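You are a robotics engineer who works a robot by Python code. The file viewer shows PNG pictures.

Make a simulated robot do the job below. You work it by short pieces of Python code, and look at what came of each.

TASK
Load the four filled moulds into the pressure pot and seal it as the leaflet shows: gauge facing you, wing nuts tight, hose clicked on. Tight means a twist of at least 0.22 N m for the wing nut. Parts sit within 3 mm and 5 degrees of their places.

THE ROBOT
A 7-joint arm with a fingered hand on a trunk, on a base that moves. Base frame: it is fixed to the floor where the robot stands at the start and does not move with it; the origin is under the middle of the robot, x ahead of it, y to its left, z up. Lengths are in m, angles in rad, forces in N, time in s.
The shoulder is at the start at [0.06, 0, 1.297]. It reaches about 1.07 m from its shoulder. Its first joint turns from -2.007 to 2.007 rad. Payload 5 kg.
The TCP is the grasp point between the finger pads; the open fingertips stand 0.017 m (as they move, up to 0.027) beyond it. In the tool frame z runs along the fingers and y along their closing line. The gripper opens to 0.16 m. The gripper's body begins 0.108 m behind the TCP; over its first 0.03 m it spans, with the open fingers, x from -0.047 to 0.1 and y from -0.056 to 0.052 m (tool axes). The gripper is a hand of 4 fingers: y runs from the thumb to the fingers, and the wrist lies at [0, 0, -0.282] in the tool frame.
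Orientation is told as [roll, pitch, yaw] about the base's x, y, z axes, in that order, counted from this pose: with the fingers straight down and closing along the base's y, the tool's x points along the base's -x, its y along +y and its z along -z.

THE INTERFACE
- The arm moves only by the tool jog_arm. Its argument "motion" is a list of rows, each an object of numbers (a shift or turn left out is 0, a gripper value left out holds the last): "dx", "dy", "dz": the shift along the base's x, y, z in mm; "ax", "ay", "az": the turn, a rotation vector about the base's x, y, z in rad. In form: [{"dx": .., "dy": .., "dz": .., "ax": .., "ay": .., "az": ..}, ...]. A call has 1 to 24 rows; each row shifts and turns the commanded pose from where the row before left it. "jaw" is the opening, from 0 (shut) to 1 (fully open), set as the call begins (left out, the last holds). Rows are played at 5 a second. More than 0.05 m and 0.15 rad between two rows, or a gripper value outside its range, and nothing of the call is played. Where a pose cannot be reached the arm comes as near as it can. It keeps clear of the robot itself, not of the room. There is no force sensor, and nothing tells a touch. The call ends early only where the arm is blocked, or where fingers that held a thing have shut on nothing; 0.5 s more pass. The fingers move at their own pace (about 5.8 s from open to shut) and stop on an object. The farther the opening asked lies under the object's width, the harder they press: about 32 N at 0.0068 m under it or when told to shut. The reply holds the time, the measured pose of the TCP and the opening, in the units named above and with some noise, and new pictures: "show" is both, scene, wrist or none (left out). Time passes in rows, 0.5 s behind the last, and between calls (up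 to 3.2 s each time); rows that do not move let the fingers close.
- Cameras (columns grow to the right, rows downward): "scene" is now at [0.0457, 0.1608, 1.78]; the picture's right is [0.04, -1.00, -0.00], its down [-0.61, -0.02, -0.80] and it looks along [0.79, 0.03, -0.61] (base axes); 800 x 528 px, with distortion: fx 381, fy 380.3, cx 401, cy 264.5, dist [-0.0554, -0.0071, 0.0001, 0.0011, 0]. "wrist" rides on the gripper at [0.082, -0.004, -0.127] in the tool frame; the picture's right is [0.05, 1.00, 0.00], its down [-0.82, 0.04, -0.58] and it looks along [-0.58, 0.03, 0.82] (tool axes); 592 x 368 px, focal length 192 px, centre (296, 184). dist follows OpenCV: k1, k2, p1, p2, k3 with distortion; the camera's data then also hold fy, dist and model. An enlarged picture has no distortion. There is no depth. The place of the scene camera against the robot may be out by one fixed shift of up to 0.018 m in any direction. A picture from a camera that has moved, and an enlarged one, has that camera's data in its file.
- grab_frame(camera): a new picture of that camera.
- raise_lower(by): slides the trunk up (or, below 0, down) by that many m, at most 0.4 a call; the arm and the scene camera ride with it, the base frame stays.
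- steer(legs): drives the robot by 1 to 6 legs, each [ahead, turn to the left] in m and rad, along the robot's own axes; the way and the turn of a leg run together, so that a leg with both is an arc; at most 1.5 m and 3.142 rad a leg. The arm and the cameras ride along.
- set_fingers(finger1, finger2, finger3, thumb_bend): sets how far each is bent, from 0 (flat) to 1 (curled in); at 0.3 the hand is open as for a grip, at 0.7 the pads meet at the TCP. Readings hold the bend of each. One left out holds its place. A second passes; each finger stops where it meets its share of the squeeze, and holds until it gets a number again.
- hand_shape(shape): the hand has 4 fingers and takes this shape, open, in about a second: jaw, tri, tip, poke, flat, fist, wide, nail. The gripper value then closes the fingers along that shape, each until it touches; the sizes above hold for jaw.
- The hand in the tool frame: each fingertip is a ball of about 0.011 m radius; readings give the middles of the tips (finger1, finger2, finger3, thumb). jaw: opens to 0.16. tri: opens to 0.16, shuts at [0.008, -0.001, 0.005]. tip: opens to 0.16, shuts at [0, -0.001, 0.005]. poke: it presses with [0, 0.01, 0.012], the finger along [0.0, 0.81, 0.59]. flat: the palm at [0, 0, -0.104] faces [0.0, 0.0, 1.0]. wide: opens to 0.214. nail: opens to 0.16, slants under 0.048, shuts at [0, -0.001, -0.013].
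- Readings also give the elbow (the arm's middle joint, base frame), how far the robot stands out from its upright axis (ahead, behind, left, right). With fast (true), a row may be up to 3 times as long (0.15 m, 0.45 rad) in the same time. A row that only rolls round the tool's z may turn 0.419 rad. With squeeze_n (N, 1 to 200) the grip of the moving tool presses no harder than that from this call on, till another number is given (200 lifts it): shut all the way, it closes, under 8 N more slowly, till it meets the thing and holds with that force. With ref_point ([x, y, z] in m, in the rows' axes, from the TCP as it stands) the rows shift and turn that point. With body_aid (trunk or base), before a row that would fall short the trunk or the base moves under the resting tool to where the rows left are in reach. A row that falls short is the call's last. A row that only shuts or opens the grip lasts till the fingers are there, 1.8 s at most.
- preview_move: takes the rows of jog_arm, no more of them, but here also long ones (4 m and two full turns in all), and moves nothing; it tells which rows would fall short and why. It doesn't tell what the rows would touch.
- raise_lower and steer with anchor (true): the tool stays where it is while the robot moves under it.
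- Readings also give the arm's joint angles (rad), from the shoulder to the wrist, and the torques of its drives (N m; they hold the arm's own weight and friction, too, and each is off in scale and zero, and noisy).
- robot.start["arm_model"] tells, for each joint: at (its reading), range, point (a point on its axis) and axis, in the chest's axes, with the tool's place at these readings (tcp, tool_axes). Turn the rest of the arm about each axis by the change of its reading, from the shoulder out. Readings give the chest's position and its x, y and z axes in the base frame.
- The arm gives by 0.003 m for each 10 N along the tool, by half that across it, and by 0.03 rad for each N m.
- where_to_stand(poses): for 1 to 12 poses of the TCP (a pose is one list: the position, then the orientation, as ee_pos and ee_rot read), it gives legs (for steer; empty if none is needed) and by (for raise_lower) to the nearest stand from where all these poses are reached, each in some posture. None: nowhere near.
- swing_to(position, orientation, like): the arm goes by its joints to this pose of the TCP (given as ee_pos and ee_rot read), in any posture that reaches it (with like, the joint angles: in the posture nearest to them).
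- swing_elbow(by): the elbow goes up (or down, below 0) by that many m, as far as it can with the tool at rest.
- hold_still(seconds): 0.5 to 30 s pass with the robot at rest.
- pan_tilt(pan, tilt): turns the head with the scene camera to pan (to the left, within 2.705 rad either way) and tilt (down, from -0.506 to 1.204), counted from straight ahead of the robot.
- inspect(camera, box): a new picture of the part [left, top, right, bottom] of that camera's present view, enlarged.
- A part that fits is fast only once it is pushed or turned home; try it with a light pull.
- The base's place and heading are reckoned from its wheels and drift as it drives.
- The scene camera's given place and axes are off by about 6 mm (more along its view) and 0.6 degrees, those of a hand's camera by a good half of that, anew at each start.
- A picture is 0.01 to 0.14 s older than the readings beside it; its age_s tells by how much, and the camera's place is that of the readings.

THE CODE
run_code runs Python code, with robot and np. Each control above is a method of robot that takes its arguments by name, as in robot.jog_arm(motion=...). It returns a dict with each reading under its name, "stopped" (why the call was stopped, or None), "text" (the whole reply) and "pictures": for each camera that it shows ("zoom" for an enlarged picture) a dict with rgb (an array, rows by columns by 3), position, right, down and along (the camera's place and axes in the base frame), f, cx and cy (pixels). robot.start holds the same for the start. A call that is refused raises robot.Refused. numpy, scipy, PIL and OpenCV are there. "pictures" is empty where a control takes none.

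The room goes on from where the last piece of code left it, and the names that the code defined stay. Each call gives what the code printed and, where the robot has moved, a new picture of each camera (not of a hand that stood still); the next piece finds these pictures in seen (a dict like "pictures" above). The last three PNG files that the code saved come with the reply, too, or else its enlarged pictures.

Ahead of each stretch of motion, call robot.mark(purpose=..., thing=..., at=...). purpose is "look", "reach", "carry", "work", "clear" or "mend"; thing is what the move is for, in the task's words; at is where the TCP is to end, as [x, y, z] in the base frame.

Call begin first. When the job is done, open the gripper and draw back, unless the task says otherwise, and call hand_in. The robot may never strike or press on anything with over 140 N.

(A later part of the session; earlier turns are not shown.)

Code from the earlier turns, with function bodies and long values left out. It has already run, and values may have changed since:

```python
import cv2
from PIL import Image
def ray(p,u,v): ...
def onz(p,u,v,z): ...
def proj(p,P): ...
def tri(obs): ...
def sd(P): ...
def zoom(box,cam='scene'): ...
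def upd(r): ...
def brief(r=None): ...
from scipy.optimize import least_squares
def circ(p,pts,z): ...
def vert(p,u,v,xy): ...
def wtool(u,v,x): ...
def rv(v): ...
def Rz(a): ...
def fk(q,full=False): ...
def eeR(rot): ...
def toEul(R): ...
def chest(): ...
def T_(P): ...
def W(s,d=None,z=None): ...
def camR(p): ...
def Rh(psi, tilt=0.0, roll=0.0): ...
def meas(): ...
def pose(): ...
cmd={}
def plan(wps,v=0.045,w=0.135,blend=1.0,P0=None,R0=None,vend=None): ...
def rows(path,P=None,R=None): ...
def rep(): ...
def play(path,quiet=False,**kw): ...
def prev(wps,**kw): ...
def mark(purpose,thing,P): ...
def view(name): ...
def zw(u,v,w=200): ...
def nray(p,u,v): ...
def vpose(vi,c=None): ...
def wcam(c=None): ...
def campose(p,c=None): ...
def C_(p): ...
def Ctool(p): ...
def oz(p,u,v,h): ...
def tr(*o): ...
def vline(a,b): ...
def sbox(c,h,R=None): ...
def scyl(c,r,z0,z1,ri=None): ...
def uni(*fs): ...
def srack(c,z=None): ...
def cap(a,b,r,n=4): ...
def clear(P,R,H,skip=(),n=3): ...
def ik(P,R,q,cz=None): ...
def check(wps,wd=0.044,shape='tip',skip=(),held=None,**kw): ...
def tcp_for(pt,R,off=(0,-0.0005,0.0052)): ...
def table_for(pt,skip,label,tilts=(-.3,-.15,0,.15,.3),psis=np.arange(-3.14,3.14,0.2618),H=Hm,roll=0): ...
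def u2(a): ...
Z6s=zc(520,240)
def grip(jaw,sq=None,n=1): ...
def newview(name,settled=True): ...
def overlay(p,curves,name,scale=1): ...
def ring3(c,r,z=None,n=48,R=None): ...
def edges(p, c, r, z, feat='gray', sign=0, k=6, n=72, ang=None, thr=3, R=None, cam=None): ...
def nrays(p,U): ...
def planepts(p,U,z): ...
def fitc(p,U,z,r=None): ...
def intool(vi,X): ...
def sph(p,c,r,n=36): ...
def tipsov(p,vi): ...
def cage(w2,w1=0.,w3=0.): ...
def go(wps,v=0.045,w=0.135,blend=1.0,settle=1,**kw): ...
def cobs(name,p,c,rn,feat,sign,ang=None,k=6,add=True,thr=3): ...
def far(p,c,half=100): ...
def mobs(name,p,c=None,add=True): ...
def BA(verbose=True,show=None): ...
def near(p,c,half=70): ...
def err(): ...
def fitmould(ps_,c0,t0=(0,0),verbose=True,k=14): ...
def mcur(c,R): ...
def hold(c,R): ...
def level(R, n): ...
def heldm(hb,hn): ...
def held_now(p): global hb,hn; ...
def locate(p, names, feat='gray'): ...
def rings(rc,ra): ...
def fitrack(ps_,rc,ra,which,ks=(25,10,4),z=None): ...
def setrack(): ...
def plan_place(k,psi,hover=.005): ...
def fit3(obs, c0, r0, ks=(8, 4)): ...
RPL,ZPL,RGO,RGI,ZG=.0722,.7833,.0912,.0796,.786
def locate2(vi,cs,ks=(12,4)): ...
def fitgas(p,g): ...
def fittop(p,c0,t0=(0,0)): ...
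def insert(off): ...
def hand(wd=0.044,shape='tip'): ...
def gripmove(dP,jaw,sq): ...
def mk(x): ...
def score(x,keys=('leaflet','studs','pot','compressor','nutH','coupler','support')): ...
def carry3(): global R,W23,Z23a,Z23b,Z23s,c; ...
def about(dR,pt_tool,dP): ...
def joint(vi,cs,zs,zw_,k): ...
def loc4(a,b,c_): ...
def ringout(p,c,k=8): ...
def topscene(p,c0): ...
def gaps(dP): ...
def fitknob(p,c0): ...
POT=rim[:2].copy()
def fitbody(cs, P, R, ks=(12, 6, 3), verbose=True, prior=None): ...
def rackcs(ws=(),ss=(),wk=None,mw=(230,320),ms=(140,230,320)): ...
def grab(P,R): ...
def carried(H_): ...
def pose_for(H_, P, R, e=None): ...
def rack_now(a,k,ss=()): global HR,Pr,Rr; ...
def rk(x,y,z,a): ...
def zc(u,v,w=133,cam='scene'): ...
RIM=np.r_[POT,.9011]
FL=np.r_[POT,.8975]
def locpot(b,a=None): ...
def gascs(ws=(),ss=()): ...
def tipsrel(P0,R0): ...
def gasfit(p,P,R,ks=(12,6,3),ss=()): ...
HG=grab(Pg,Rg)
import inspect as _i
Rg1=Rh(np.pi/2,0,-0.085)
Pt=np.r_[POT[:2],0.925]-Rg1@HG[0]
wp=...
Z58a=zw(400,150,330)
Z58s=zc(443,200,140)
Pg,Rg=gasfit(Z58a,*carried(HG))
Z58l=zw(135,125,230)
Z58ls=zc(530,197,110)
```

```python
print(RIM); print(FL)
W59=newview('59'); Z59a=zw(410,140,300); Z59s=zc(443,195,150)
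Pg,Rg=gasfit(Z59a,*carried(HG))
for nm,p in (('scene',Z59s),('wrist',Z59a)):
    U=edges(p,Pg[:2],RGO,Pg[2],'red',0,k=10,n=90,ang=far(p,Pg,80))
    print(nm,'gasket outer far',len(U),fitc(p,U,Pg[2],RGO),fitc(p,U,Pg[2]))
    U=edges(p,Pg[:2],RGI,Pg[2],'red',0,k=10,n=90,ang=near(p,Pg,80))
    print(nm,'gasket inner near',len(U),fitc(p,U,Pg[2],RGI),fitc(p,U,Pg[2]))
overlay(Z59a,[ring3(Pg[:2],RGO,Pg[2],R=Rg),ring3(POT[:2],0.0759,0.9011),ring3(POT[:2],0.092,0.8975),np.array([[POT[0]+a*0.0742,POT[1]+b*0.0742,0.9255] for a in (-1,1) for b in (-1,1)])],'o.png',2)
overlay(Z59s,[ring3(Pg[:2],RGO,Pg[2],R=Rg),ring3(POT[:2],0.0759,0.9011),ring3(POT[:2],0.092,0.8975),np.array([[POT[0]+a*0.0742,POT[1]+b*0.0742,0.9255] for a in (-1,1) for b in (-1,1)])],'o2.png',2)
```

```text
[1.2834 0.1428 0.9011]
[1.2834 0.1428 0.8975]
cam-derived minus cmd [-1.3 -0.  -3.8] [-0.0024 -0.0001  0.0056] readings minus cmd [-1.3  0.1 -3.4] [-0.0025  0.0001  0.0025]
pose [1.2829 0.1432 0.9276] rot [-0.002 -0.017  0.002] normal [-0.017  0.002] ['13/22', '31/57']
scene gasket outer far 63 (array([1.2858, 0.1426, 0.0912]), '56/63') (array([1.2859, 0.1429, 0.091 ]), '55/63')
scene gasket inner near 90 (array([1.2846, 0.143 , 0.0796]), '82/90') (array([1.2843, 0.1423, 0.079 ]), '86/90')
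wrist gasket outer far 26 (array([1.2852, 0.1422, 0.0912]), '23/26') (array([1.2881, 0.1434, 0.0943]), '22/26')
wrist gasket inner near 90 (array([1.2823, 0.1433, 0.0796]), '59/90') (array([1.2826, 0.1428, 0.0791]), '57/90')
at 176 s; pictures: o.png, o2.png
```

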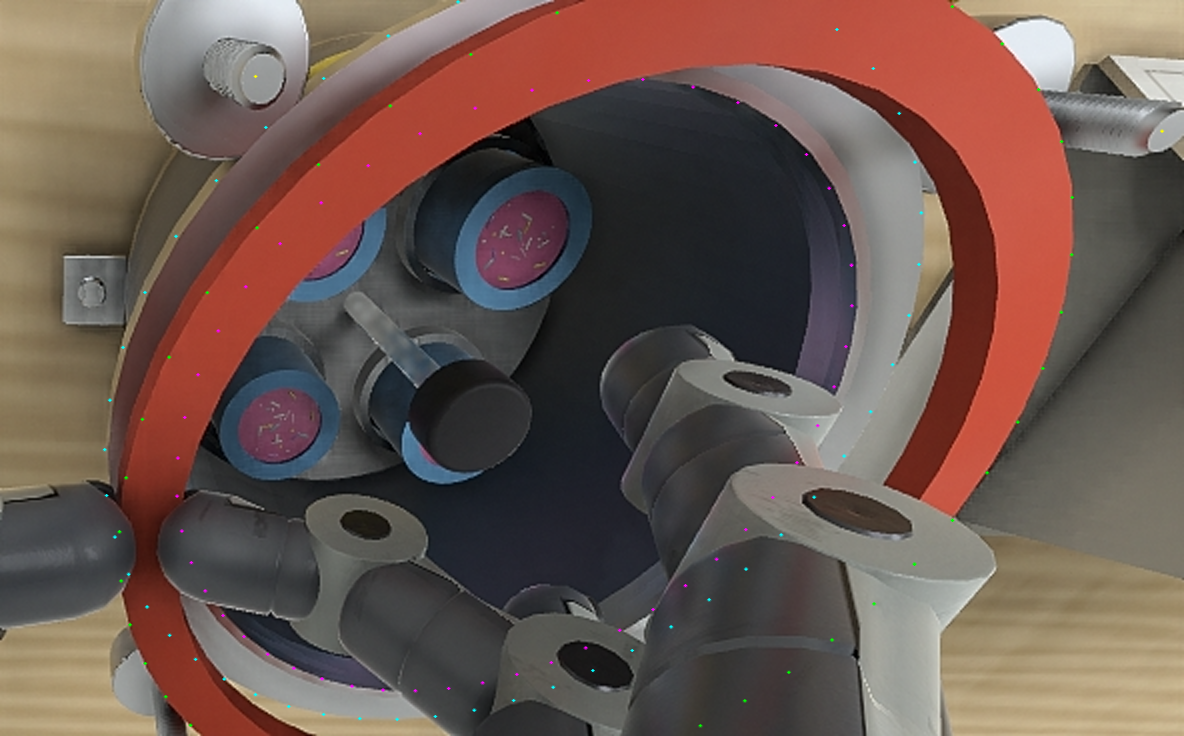

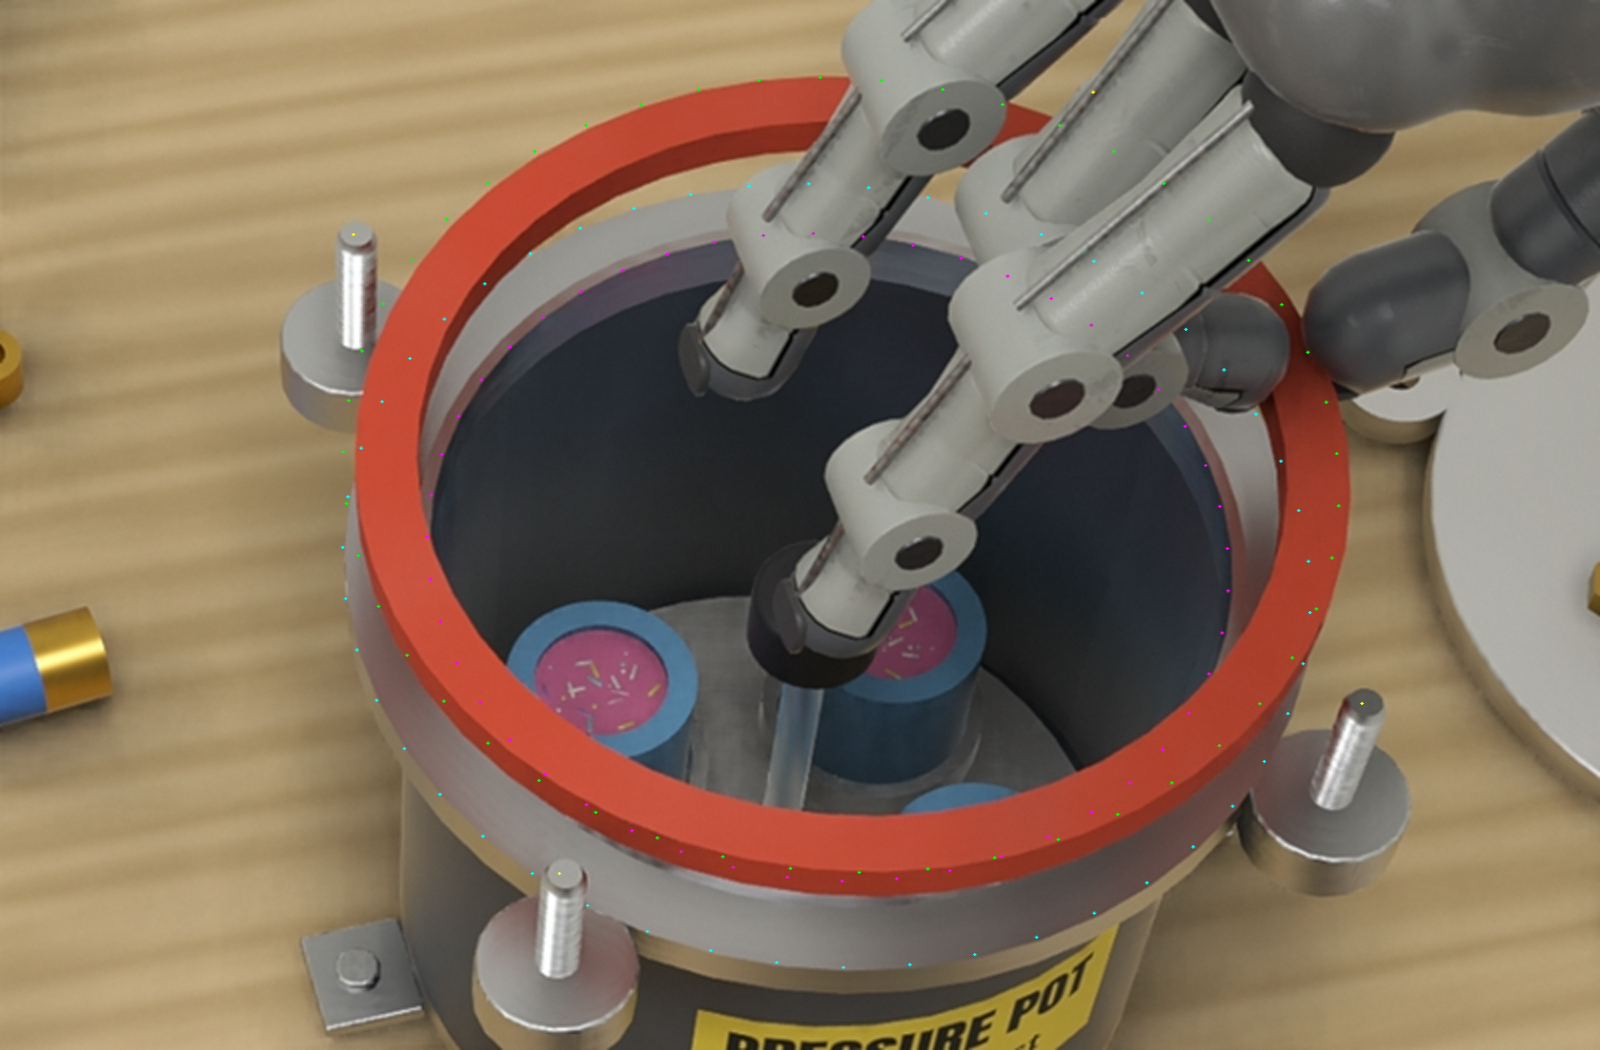

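```python
go([(cmd['P']+[-0.0006,-0.0004,-0.0165],None,0.009)])
W60=newview('60'); Z60a=zw(410,135,300); Z60s=zc(443,195,150)
Pg,Rg=gasfit(Z60a,*carried(HG)); print(carried(HG)[0])
STUD=np.array([[POT[0]+a*0.0742,POT[1]+b*0.0742,0.9255] for a in (-1,1) for b in (-1,1)])
cv=[ring3(Pg[:2],RGO,Pg[2],R=Rg,n=96),ring3(POT[:2],0.0759,0.9011,n=96),ring3(POT[:2],0.092,0.8975,n=96),STUD]
overlay(Z60a,cv,'o.png',2); overlay(Z60s,cv,'o2.png',2)
```

```text
t 177.0 stop None | cmd [1.3684 0.1427 0.9104] fk-cmd [ 0.5 -0.1 -0.8] ee-cmd [-0.3 -0.5 -1.5] rot err [-0.002 -0.     0.003] w 0.0024
   q [0.688, 0.251, 0.33, 2.164, -0.244, 0.904, -2.217] tau [-2.14, -14.45, -1.1, -11.29, -0.02, 0.09, 0.2] chest z 1.0877 elbow [ 1.295 -0.134  1.452]
cam-derived minus cmd [-0.5 -0.2 -0.8] [-0.0014 -0.0009  0.0052] readings minus cmd [ 0.1 -0.3 -1.2] [-0.0021 -0.0003  0.0028]
pose [1.2832 0.1426 0.9126] rot [-0.006 -0.013  0.002] normal [-0.013  0.006] ['12/29', '37/57']
[1.2838 0.1424 0.9134]
at 177 s; pictures: scene, wrist, o.png, o2.png
```

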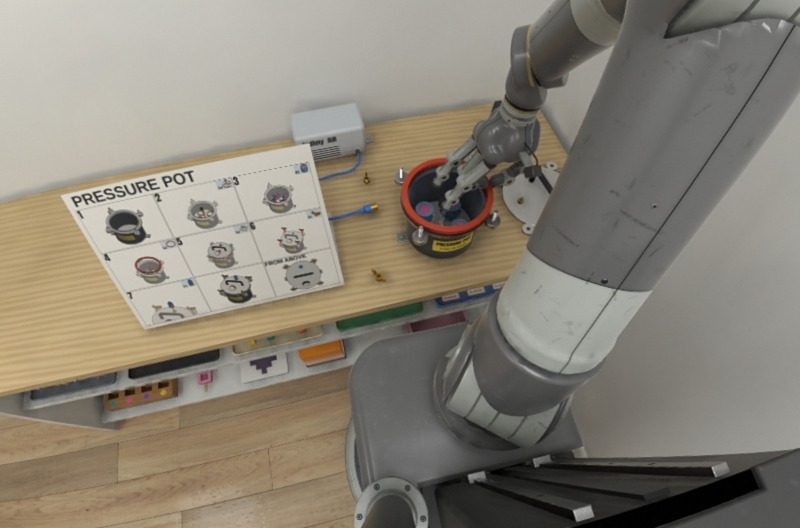

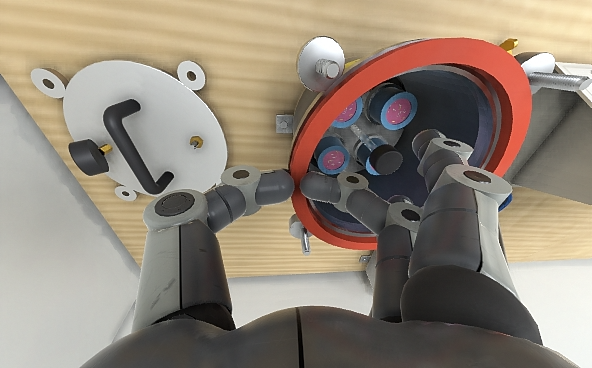

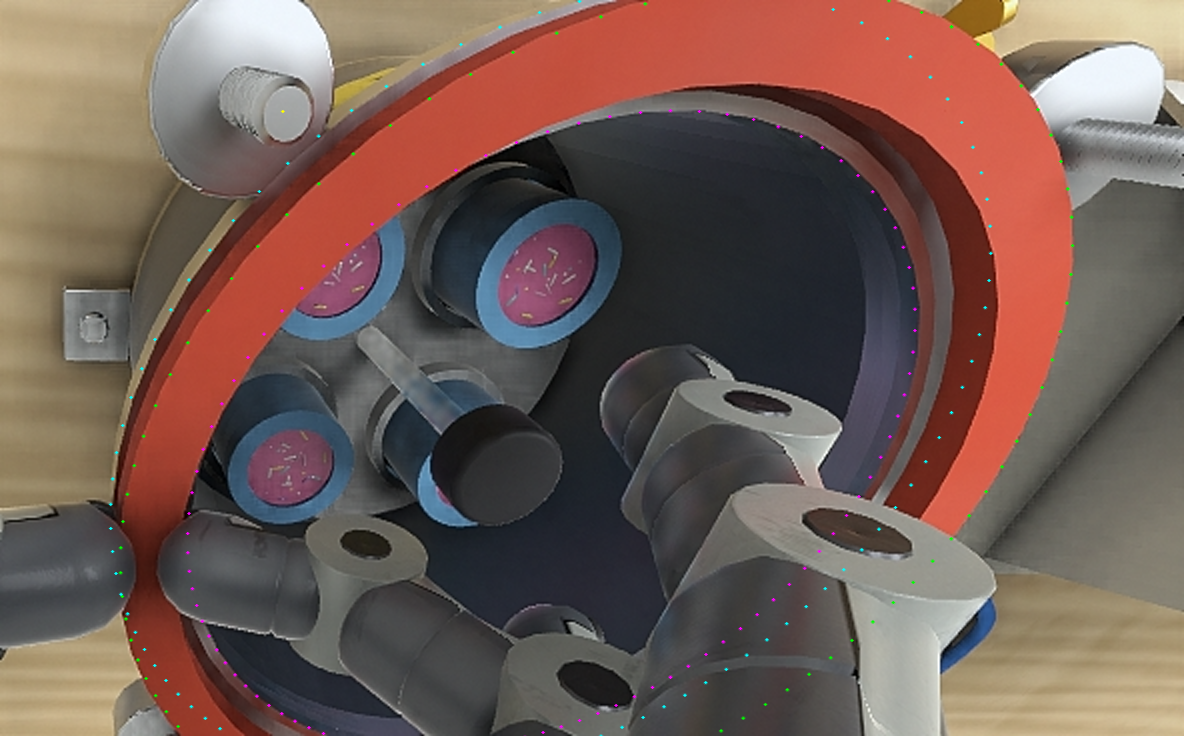

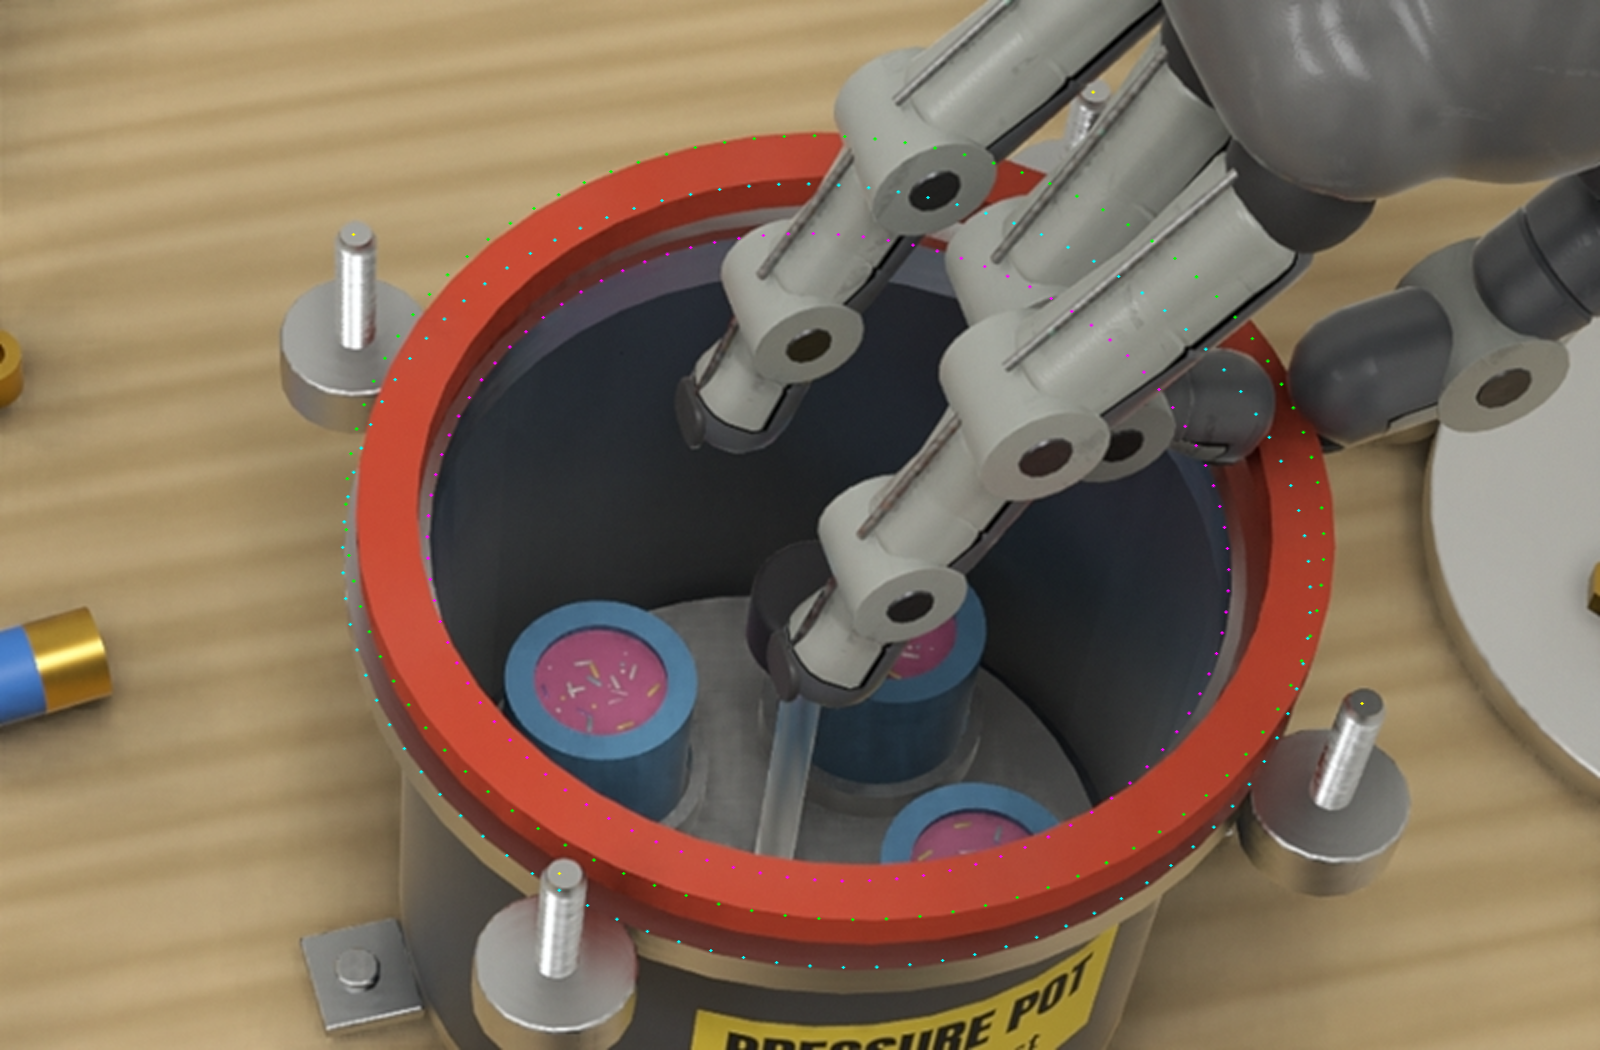

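```python
go([(cmd['P']+[-0.0009,0.0001,-0.0068],None,0.004)])
W61=newview('61'); Z61a=zw(410,135,300); Z61s=zc(443,195,150)
Pg,Rg=gasfit(Z61a,*carried(HG)); print(carried(HG)[0])
cv=[ring3(Pg[:2],RGO,Pg[2],R=Rg,n=96),ring3(POT[:2],0.0759,0.9011,n=96),ring3(POT[:2],0.092,0.8975,n=96),STUD]
overlay(Z61a,cv,'o.png',2); overlay(Z61s,cv,'o2.png',2)
```

```text
t 178.4 stop None | cmd [1.3675 0.1428 0.9036] fk-cmd [-0.6 -0.1 -1.4] ee-cmd [-2.1  0.1 -2.2] rot err [-0.002 -0.     0.003] w 0.0024
   q [0.681, 0.264, 0.328, 2.171, -0.243, 0.881, -2.203] tau [-1.05, -13.39, -1.36, -10.49, 0.02, 0.26, 0.1] chest z 1.0877 elbow [ 1.296 -0.132  1.453]
cam-derived minus cmd [-1.6  0.  -0.3] [-0.0021 -0.001   0.0051] readings minus cmd [-1.3  0.  -1.8] [-0.0023 -0.0003  0.0033]
pose [1.2812 0.1428 0.9064] rot [ 0.001 -0.008  0.002] normal [-0.008 -0.001] ['11/30', '44/57']
[1.2815 0.1427 0.9063]
at 178 s; pictures: scene, wrist, o.png, o2.png
```

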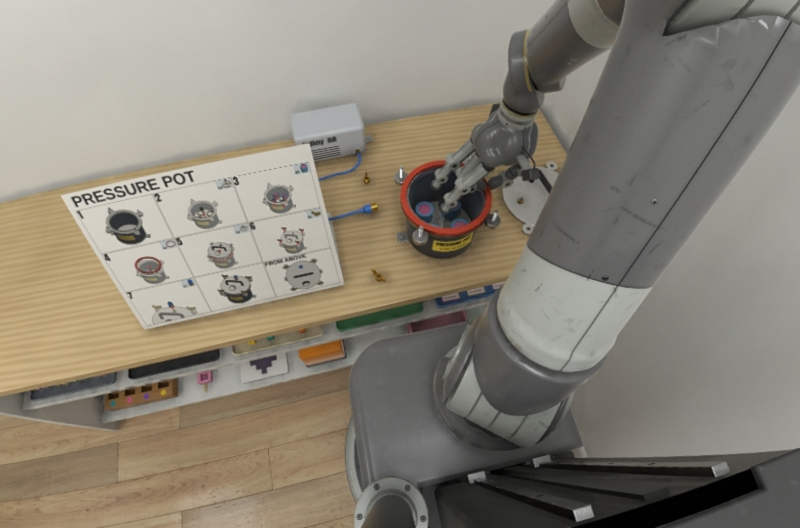

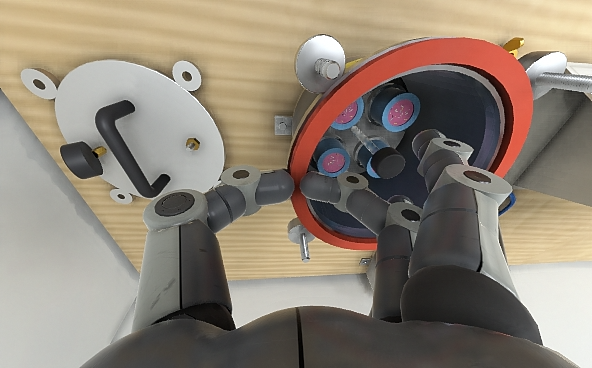

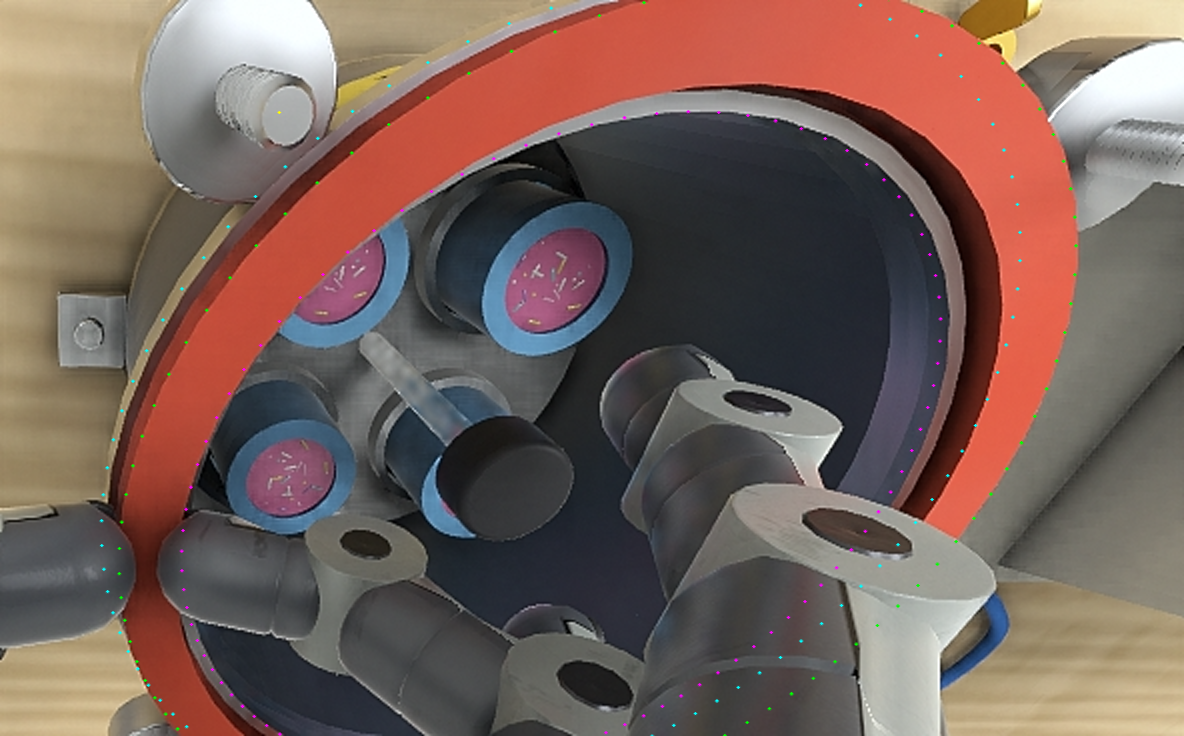

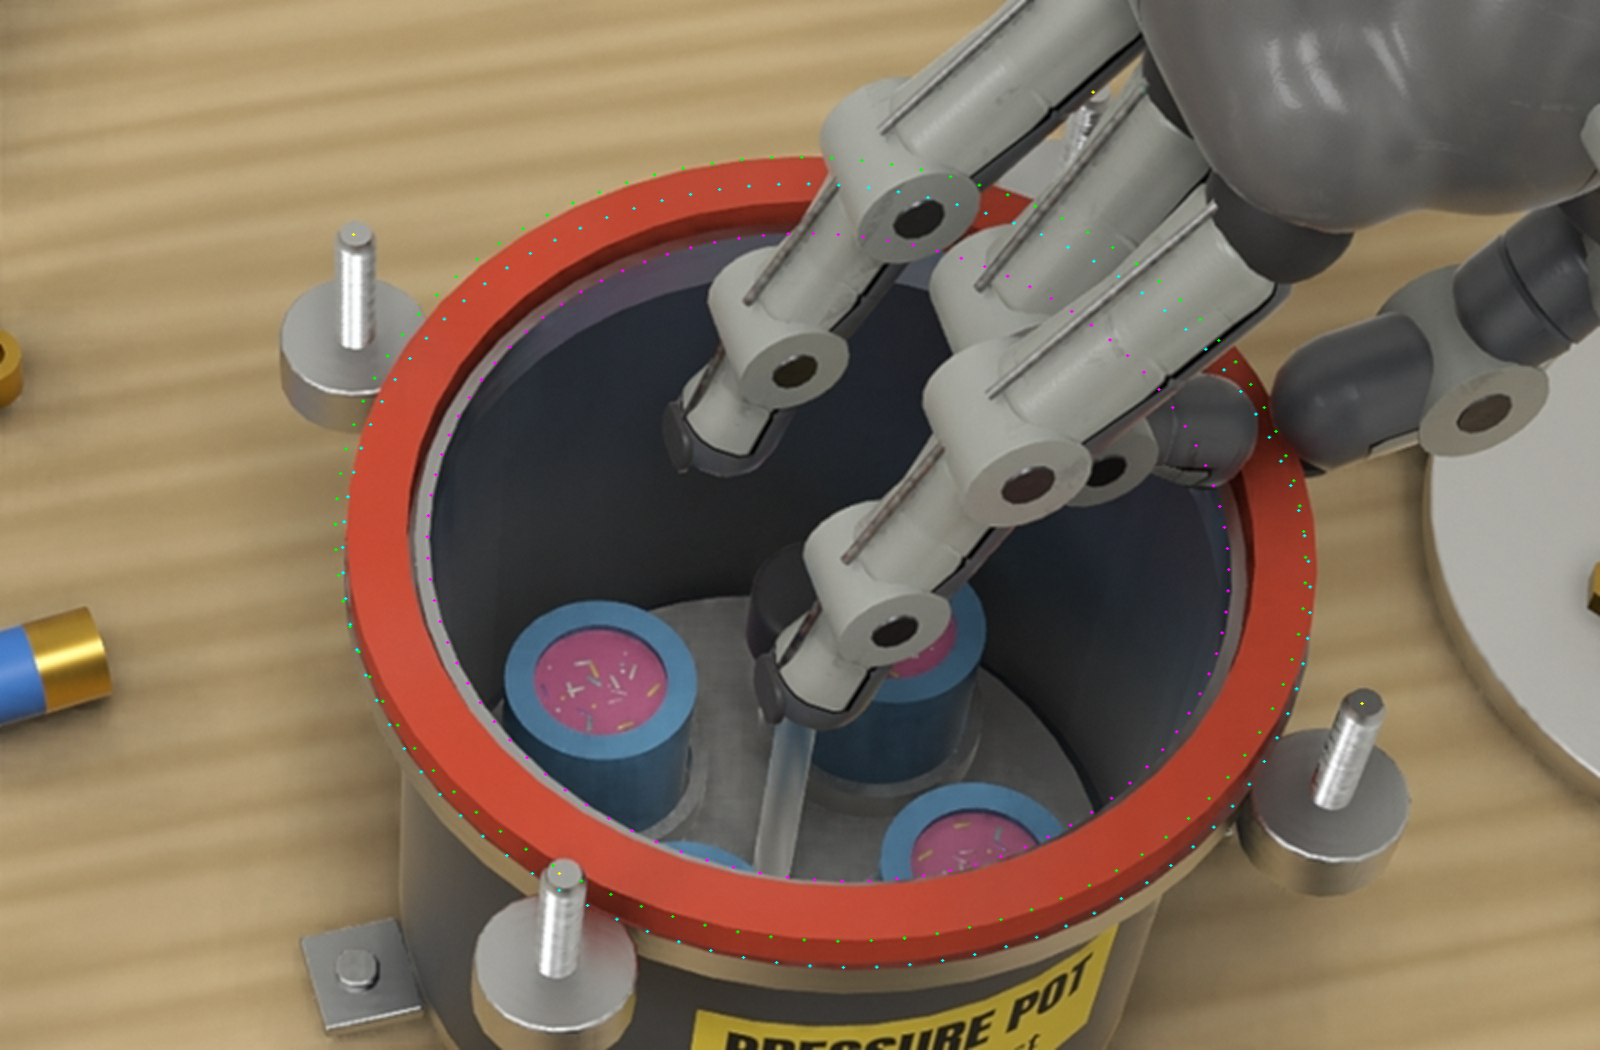

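```python
go([(cmd['P']+[0.0005,0.0,-0.0011],None,0.004)],settle=0)
mark('clear','gasket',cmd['P']+[0,0,0.05])
grip(0.15)
W62=newview('62'); Z62a=zw(410,135,300); Z62s=zc(443,195,150)
Pg,Rg=gasfit(Z62a,np.r_[POT[:2],0.9045],np.eye(3))
cv=[ring3(Pg[:2],RGO,Pg[2],R=Rg,n=96),ring3(POT[:2],0.0759,0.9011,n=96),ring3(POT[:2],0.092,0.8975,n=96),STUD]
overlay(Z62a,cv,'o.png',2); overlay(Z62s,cv,'o2.png',2)
```

```text
t 179.1 stop None | cmd [1.368  0.1428 0.9025] fk-cmd [-0.7 -0.2 -0.3] ee-cmd [-2.1 -0.1 -1.2] rot err [-0.002 -0.     0.003] w 0.0024
   q [0.682, 0.264, 0.328, 2.171, -0.243, 0.881, -2.204] tau [-1.81, -14.43, -0.73, -10.65, -0.01, 0.27, 0.14] chest z 1.0877 elbow [ 1.296 -0.132  1.453]
t 180.6 w 0.0252 None tips [[0.0295, 0.1243, -0.0139], [-0.0004, 0.0228, -0.0121], [-0.0294, 0.1226, -0.0141], [0.0, -0.0248, -0.0138]] [0.02, 0.69, 0.02, 0.55]
cam-derived minus cmd [-1.1 -0.3  0.1] [-0.0031  0.0009  0.0048] readings minus cmd [-2.1  0.2 -0.6] [-0.0021  0.0014  0.0028]
pose [1.2816 0.143  0.9047] rot [-0.012  0.014 -0.   ] normal [0.014 0.012] ['9/27', '58/60']
at 181 s; pictures: scene, wrist, o.png, o2.png
```

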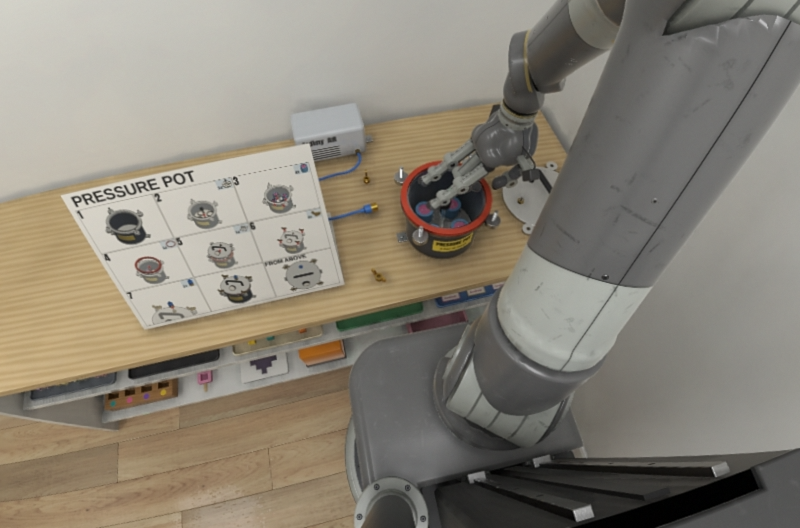

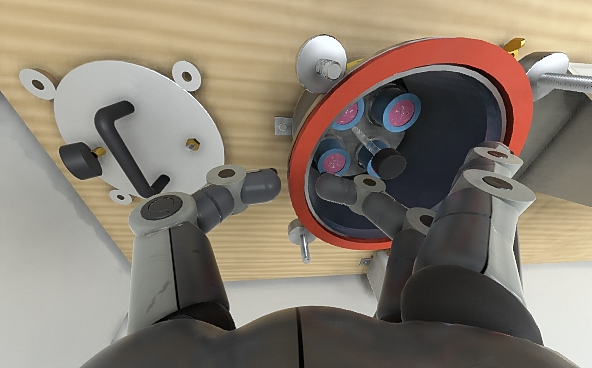

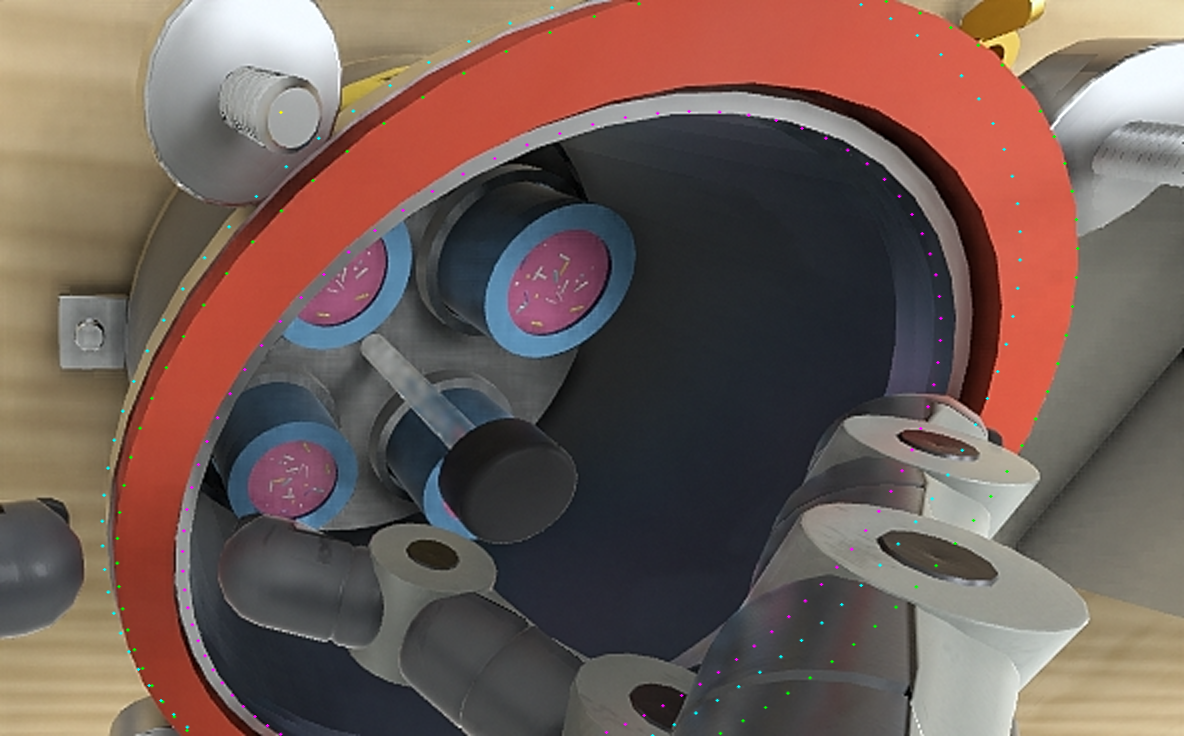

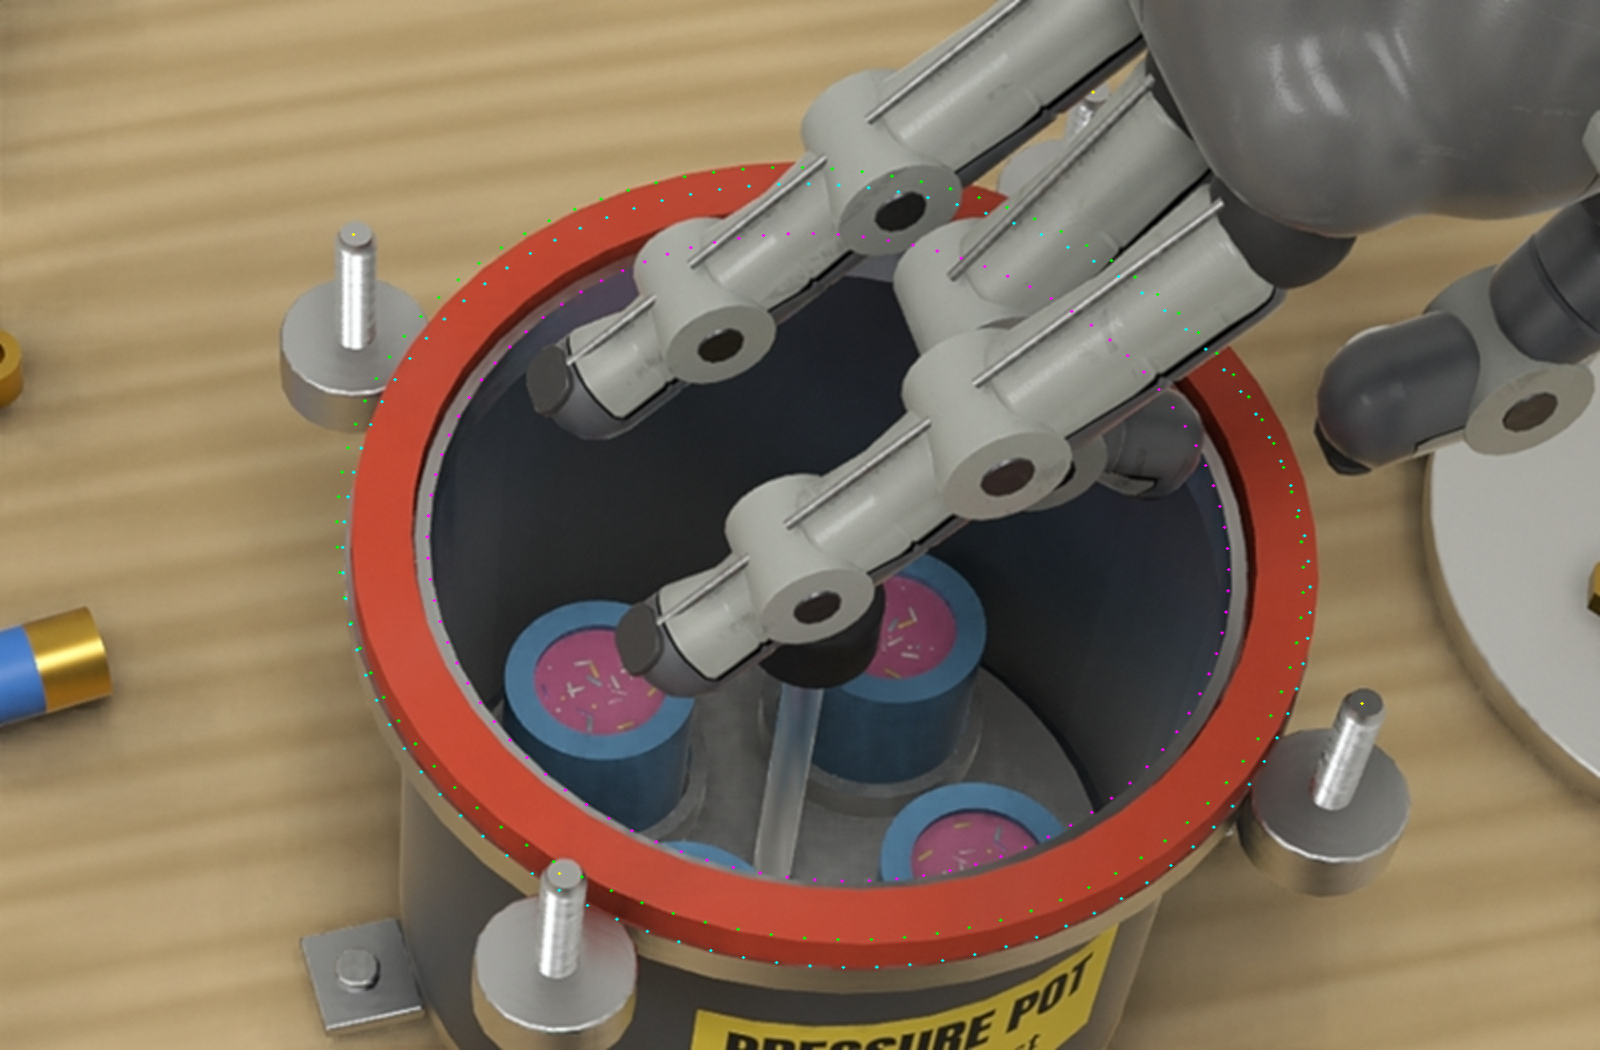

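```python
Z62l=zw(122,133,240); Z62ls=zc(530,197,110)
Image.fromarray(Z62l['rgb']).resize((1184,736),Image.BICUBIC).save('l.png')
Image.fromarray(Z6s['rgb']).resize((1600,1050),Image.BICUBIC).save('l2.png')
Image.fromarray(Z62ls['rgb']).save('ls.png'); print(Z6s['rgb'].shape,Z62l['rgb'].shape)
```

```text
(525, 800, 3) (368, 592, 3)
at 181 s; pictures: l.png, l2.png, ls.png
```

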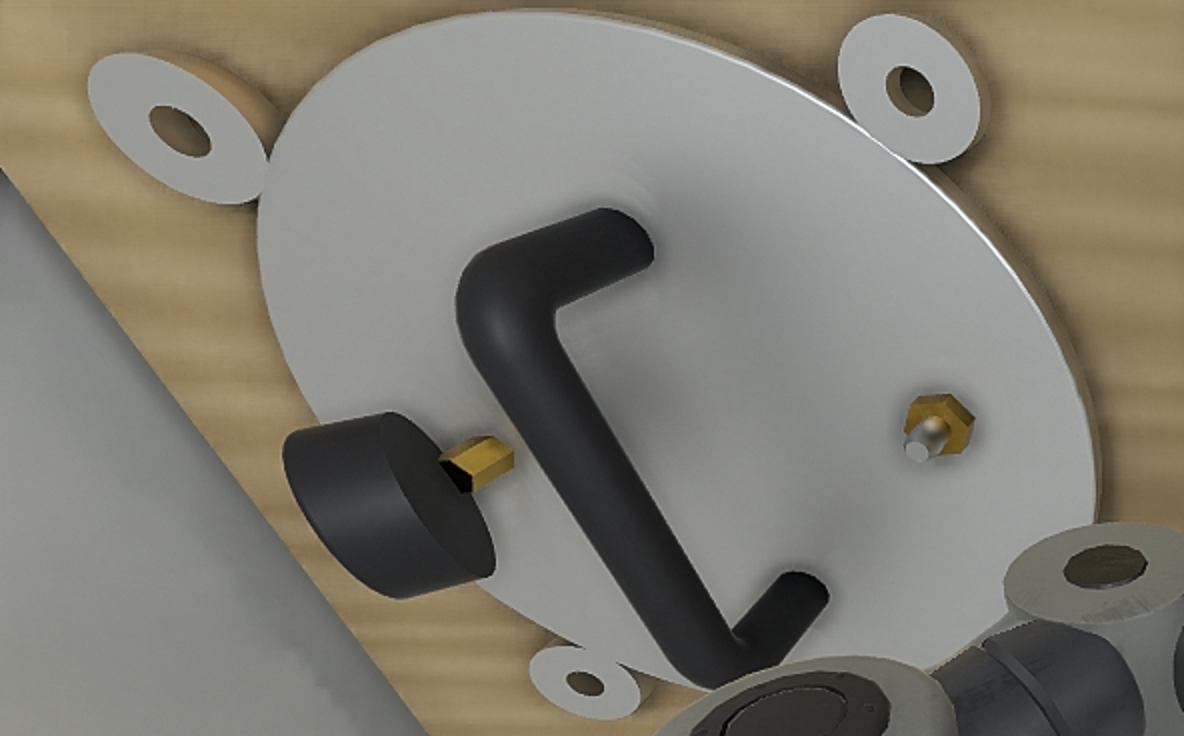

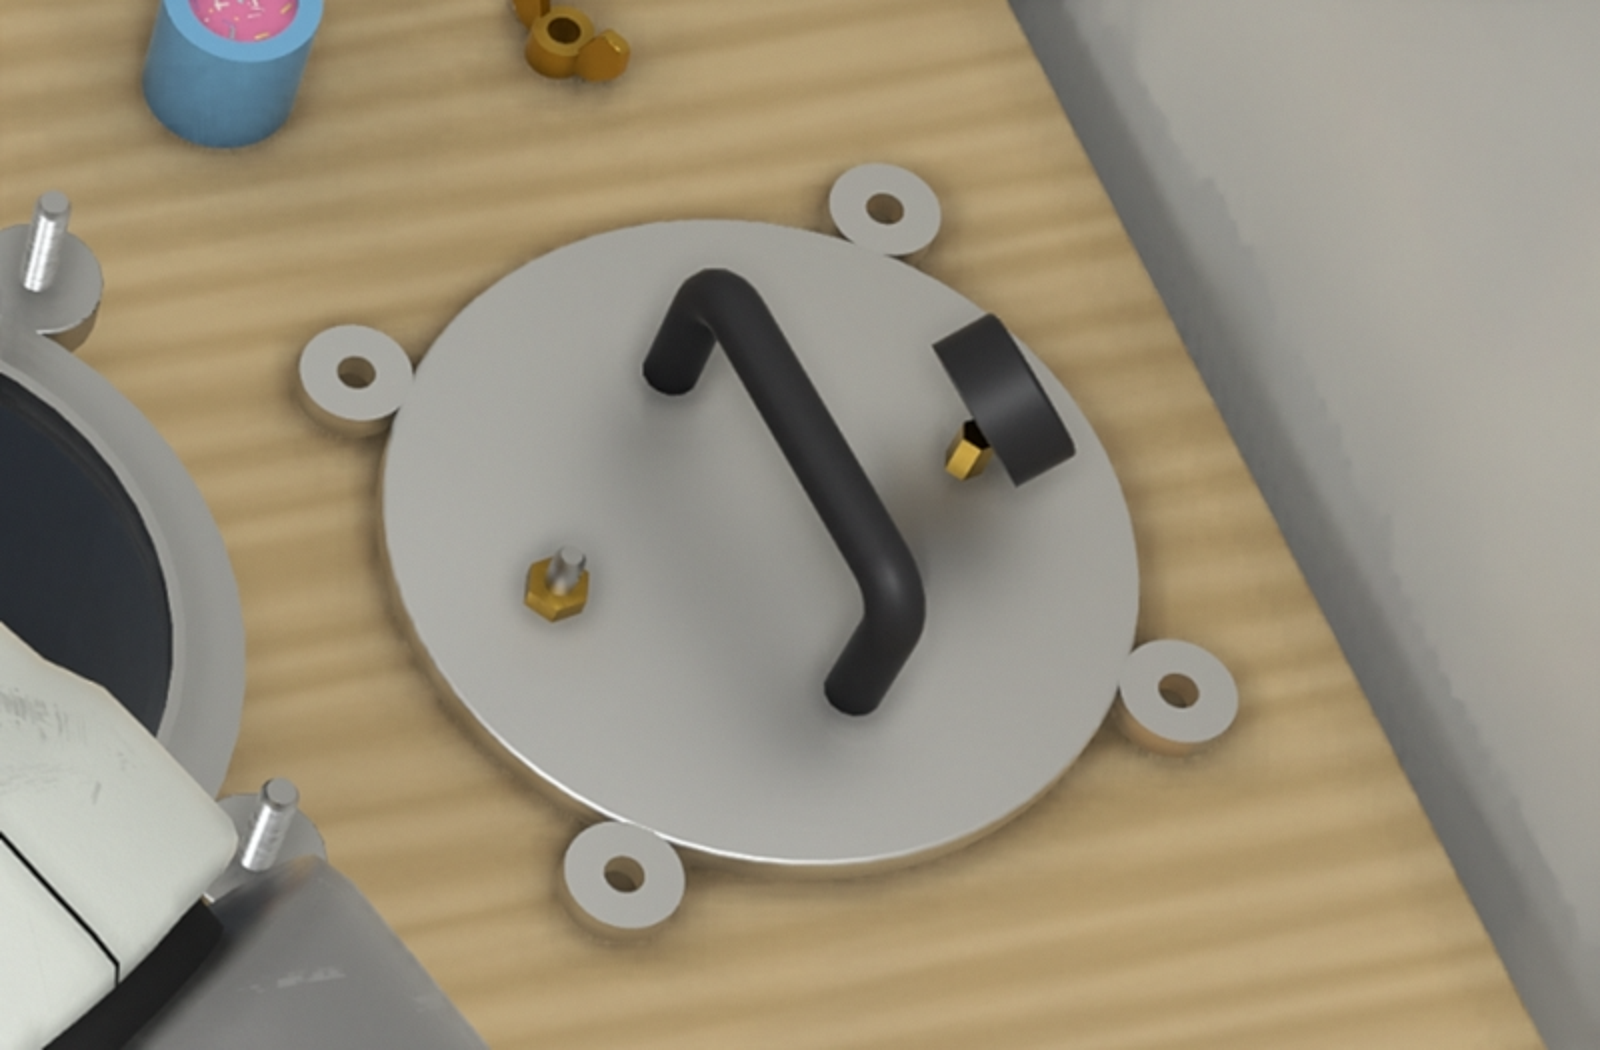

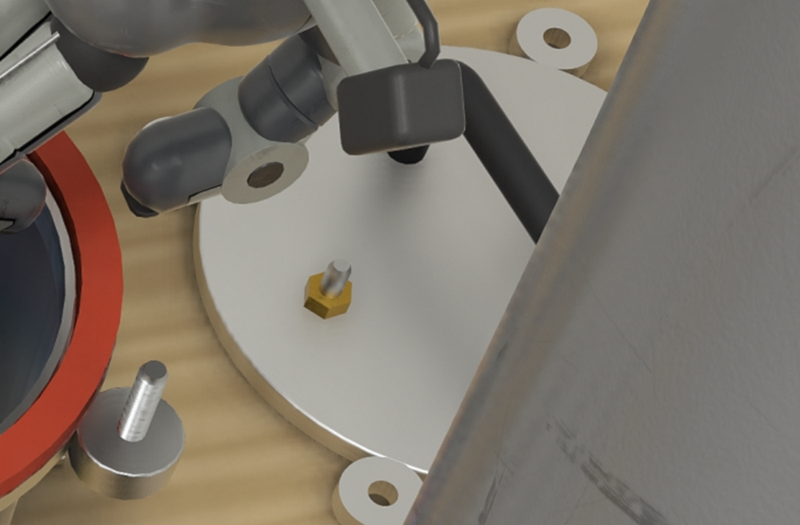

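```python
def h2(u,v): return ((u-0.5)/2,(v-0.5)/2)
O={'FR':[(Z62l,*h2(180,131)),(Z58l,*h2(207,141)),(Z6s,*h2(1178,690))],
'FL':[(Z62l,*h2(910,91)),(Z58l,*h2(903,104)),(Z6s,*h2(624,874)),(Z62ls,383,493)],
'BR':[(Z62l,*h2(585,683.5)),(Z58l,*h2(572,690)),(Z6s,*h2(885,209)),(Z62ls,557,38)],
'nip':[(Z62l,*h2(916,451)),(Z58l,*h2(904,455)),(Z6s,*h2(572,557)),(Z62ls,339,268)]}
for k,o in O.items():
    print(k,tr(*o))
    for oo in o: print('    ',oz(*oo,0.008 if k!='nip' else 0.026))
print(oz(Z6s,*h2(356,372),0.008))
```

```text
FR (array([1.624 , 0.1055, 0.7859]), [0.0005, 0.0008, 0.0004])
     [1.6234 0.1055 0.7871]
     [1.6219 0.1049 0.7871]
     [1.6237 0.1053 0.7871]
FL (array([1.477 , 0.0912, 0.7859]), [0.0003, 0.0005, 0.0004, 0.0006])
     [1.4763 0.0913 0.7871]
     [1.476  0.0909 0.7871]
     [1.4767 0.0911 0.7871]
     [1.4768 0.0902 0.7871]
BR (array([1.6111, 0.2535, 0.7849]), [0.0007, 0.0009, 0.0001, 0.0004])
     [1.6095 0.2526 0.7871]
     [1.6082 0.251  0.7871]
     [1.6097 0.2523 0.7871]
     [1.6099 0.2517 0.7871]
nip (array([1.4902, 0.169 , 0.7995]), [0.0007, 0.0005, 0.0001, 0.0002])
     [1.4879 0.1671 0.8051]
     [1.4874 0.1661 0.8051]
     [1.4879 0.1662 0.8051]
     [1.487  0.1652 0.8051]
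[1.4627 0.2384 0.7871]
at 181 s; pictures: none, as the robot has not moved
```

```python
LIDC=np.array([1.5438,0.1723,0.7853]); LIDR=Rz(np.radians(5.35))
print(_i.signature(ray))
def rayT(p,u,v):
    r_=ray(C_(p),u,v); return r_
print(rayT(Z62l,100,100))
def linedist(o,d,a,e):
    n=np.cross(d,e); return abs((a-o)@n)/np.linalg.norm(n)
im=cv2.resize(Z62l['rgb'],None,fx=2,fy=2,interpolation=cv2.INTER_CUBIC).mean(2)
im2=cv2.resize(Z6s['rgb'],None,fx=2,fy=2,interpolation=cv2.INTER_CUBIC).mean(2)
def span(im,row,c0,thr):
    l=c0
    while im[row,l]<thr: l-=1
    r=c0
    while im[row,r]<thr: r+=1
    return l+0.5,r-0.5
obs=[]
for row,c0 in ((400,540),(520,615),(560,640),(600,670)):
    s_=span(im,row,c0,85); print(row,s_); obs+= [(Z62l,*h2(s_[0],row)),(Z62l,*h2(s_[1],row))]
for row,c0 in ((400,785),(450,815),(500,845),(540,870)):
    s_=span(im2,row,c0,95); print(row,s_); obs+= [(Z6s,*h2(s_[0],row)),(Z6s,*h2(s_[1],row))]
def res(x):
    a=LIDC+LIDR@[x[0],0,x[1]]
    return [linedist(*rayT(*o),a,LIDR[:,1])-x[2] for o in obs]
s_=least_squares(res,[0,0.04,0.007]); print(s_.x,s_.fun)
```

```text
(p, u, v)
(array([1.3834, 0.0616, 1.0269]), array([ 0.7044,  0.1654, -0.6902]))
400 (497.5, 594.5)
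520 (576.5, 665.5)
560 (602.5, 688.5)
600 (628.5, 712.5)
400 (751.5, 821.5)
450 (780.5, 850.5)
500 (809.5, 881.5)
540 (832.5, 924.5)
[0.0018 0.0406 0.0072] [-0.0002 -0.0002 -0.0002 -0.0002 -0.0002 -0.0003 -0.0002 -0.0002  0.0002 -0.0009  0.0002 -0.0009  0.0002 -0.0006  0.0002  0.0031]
at 181 s; pictures: none, as the robot has not moved
```

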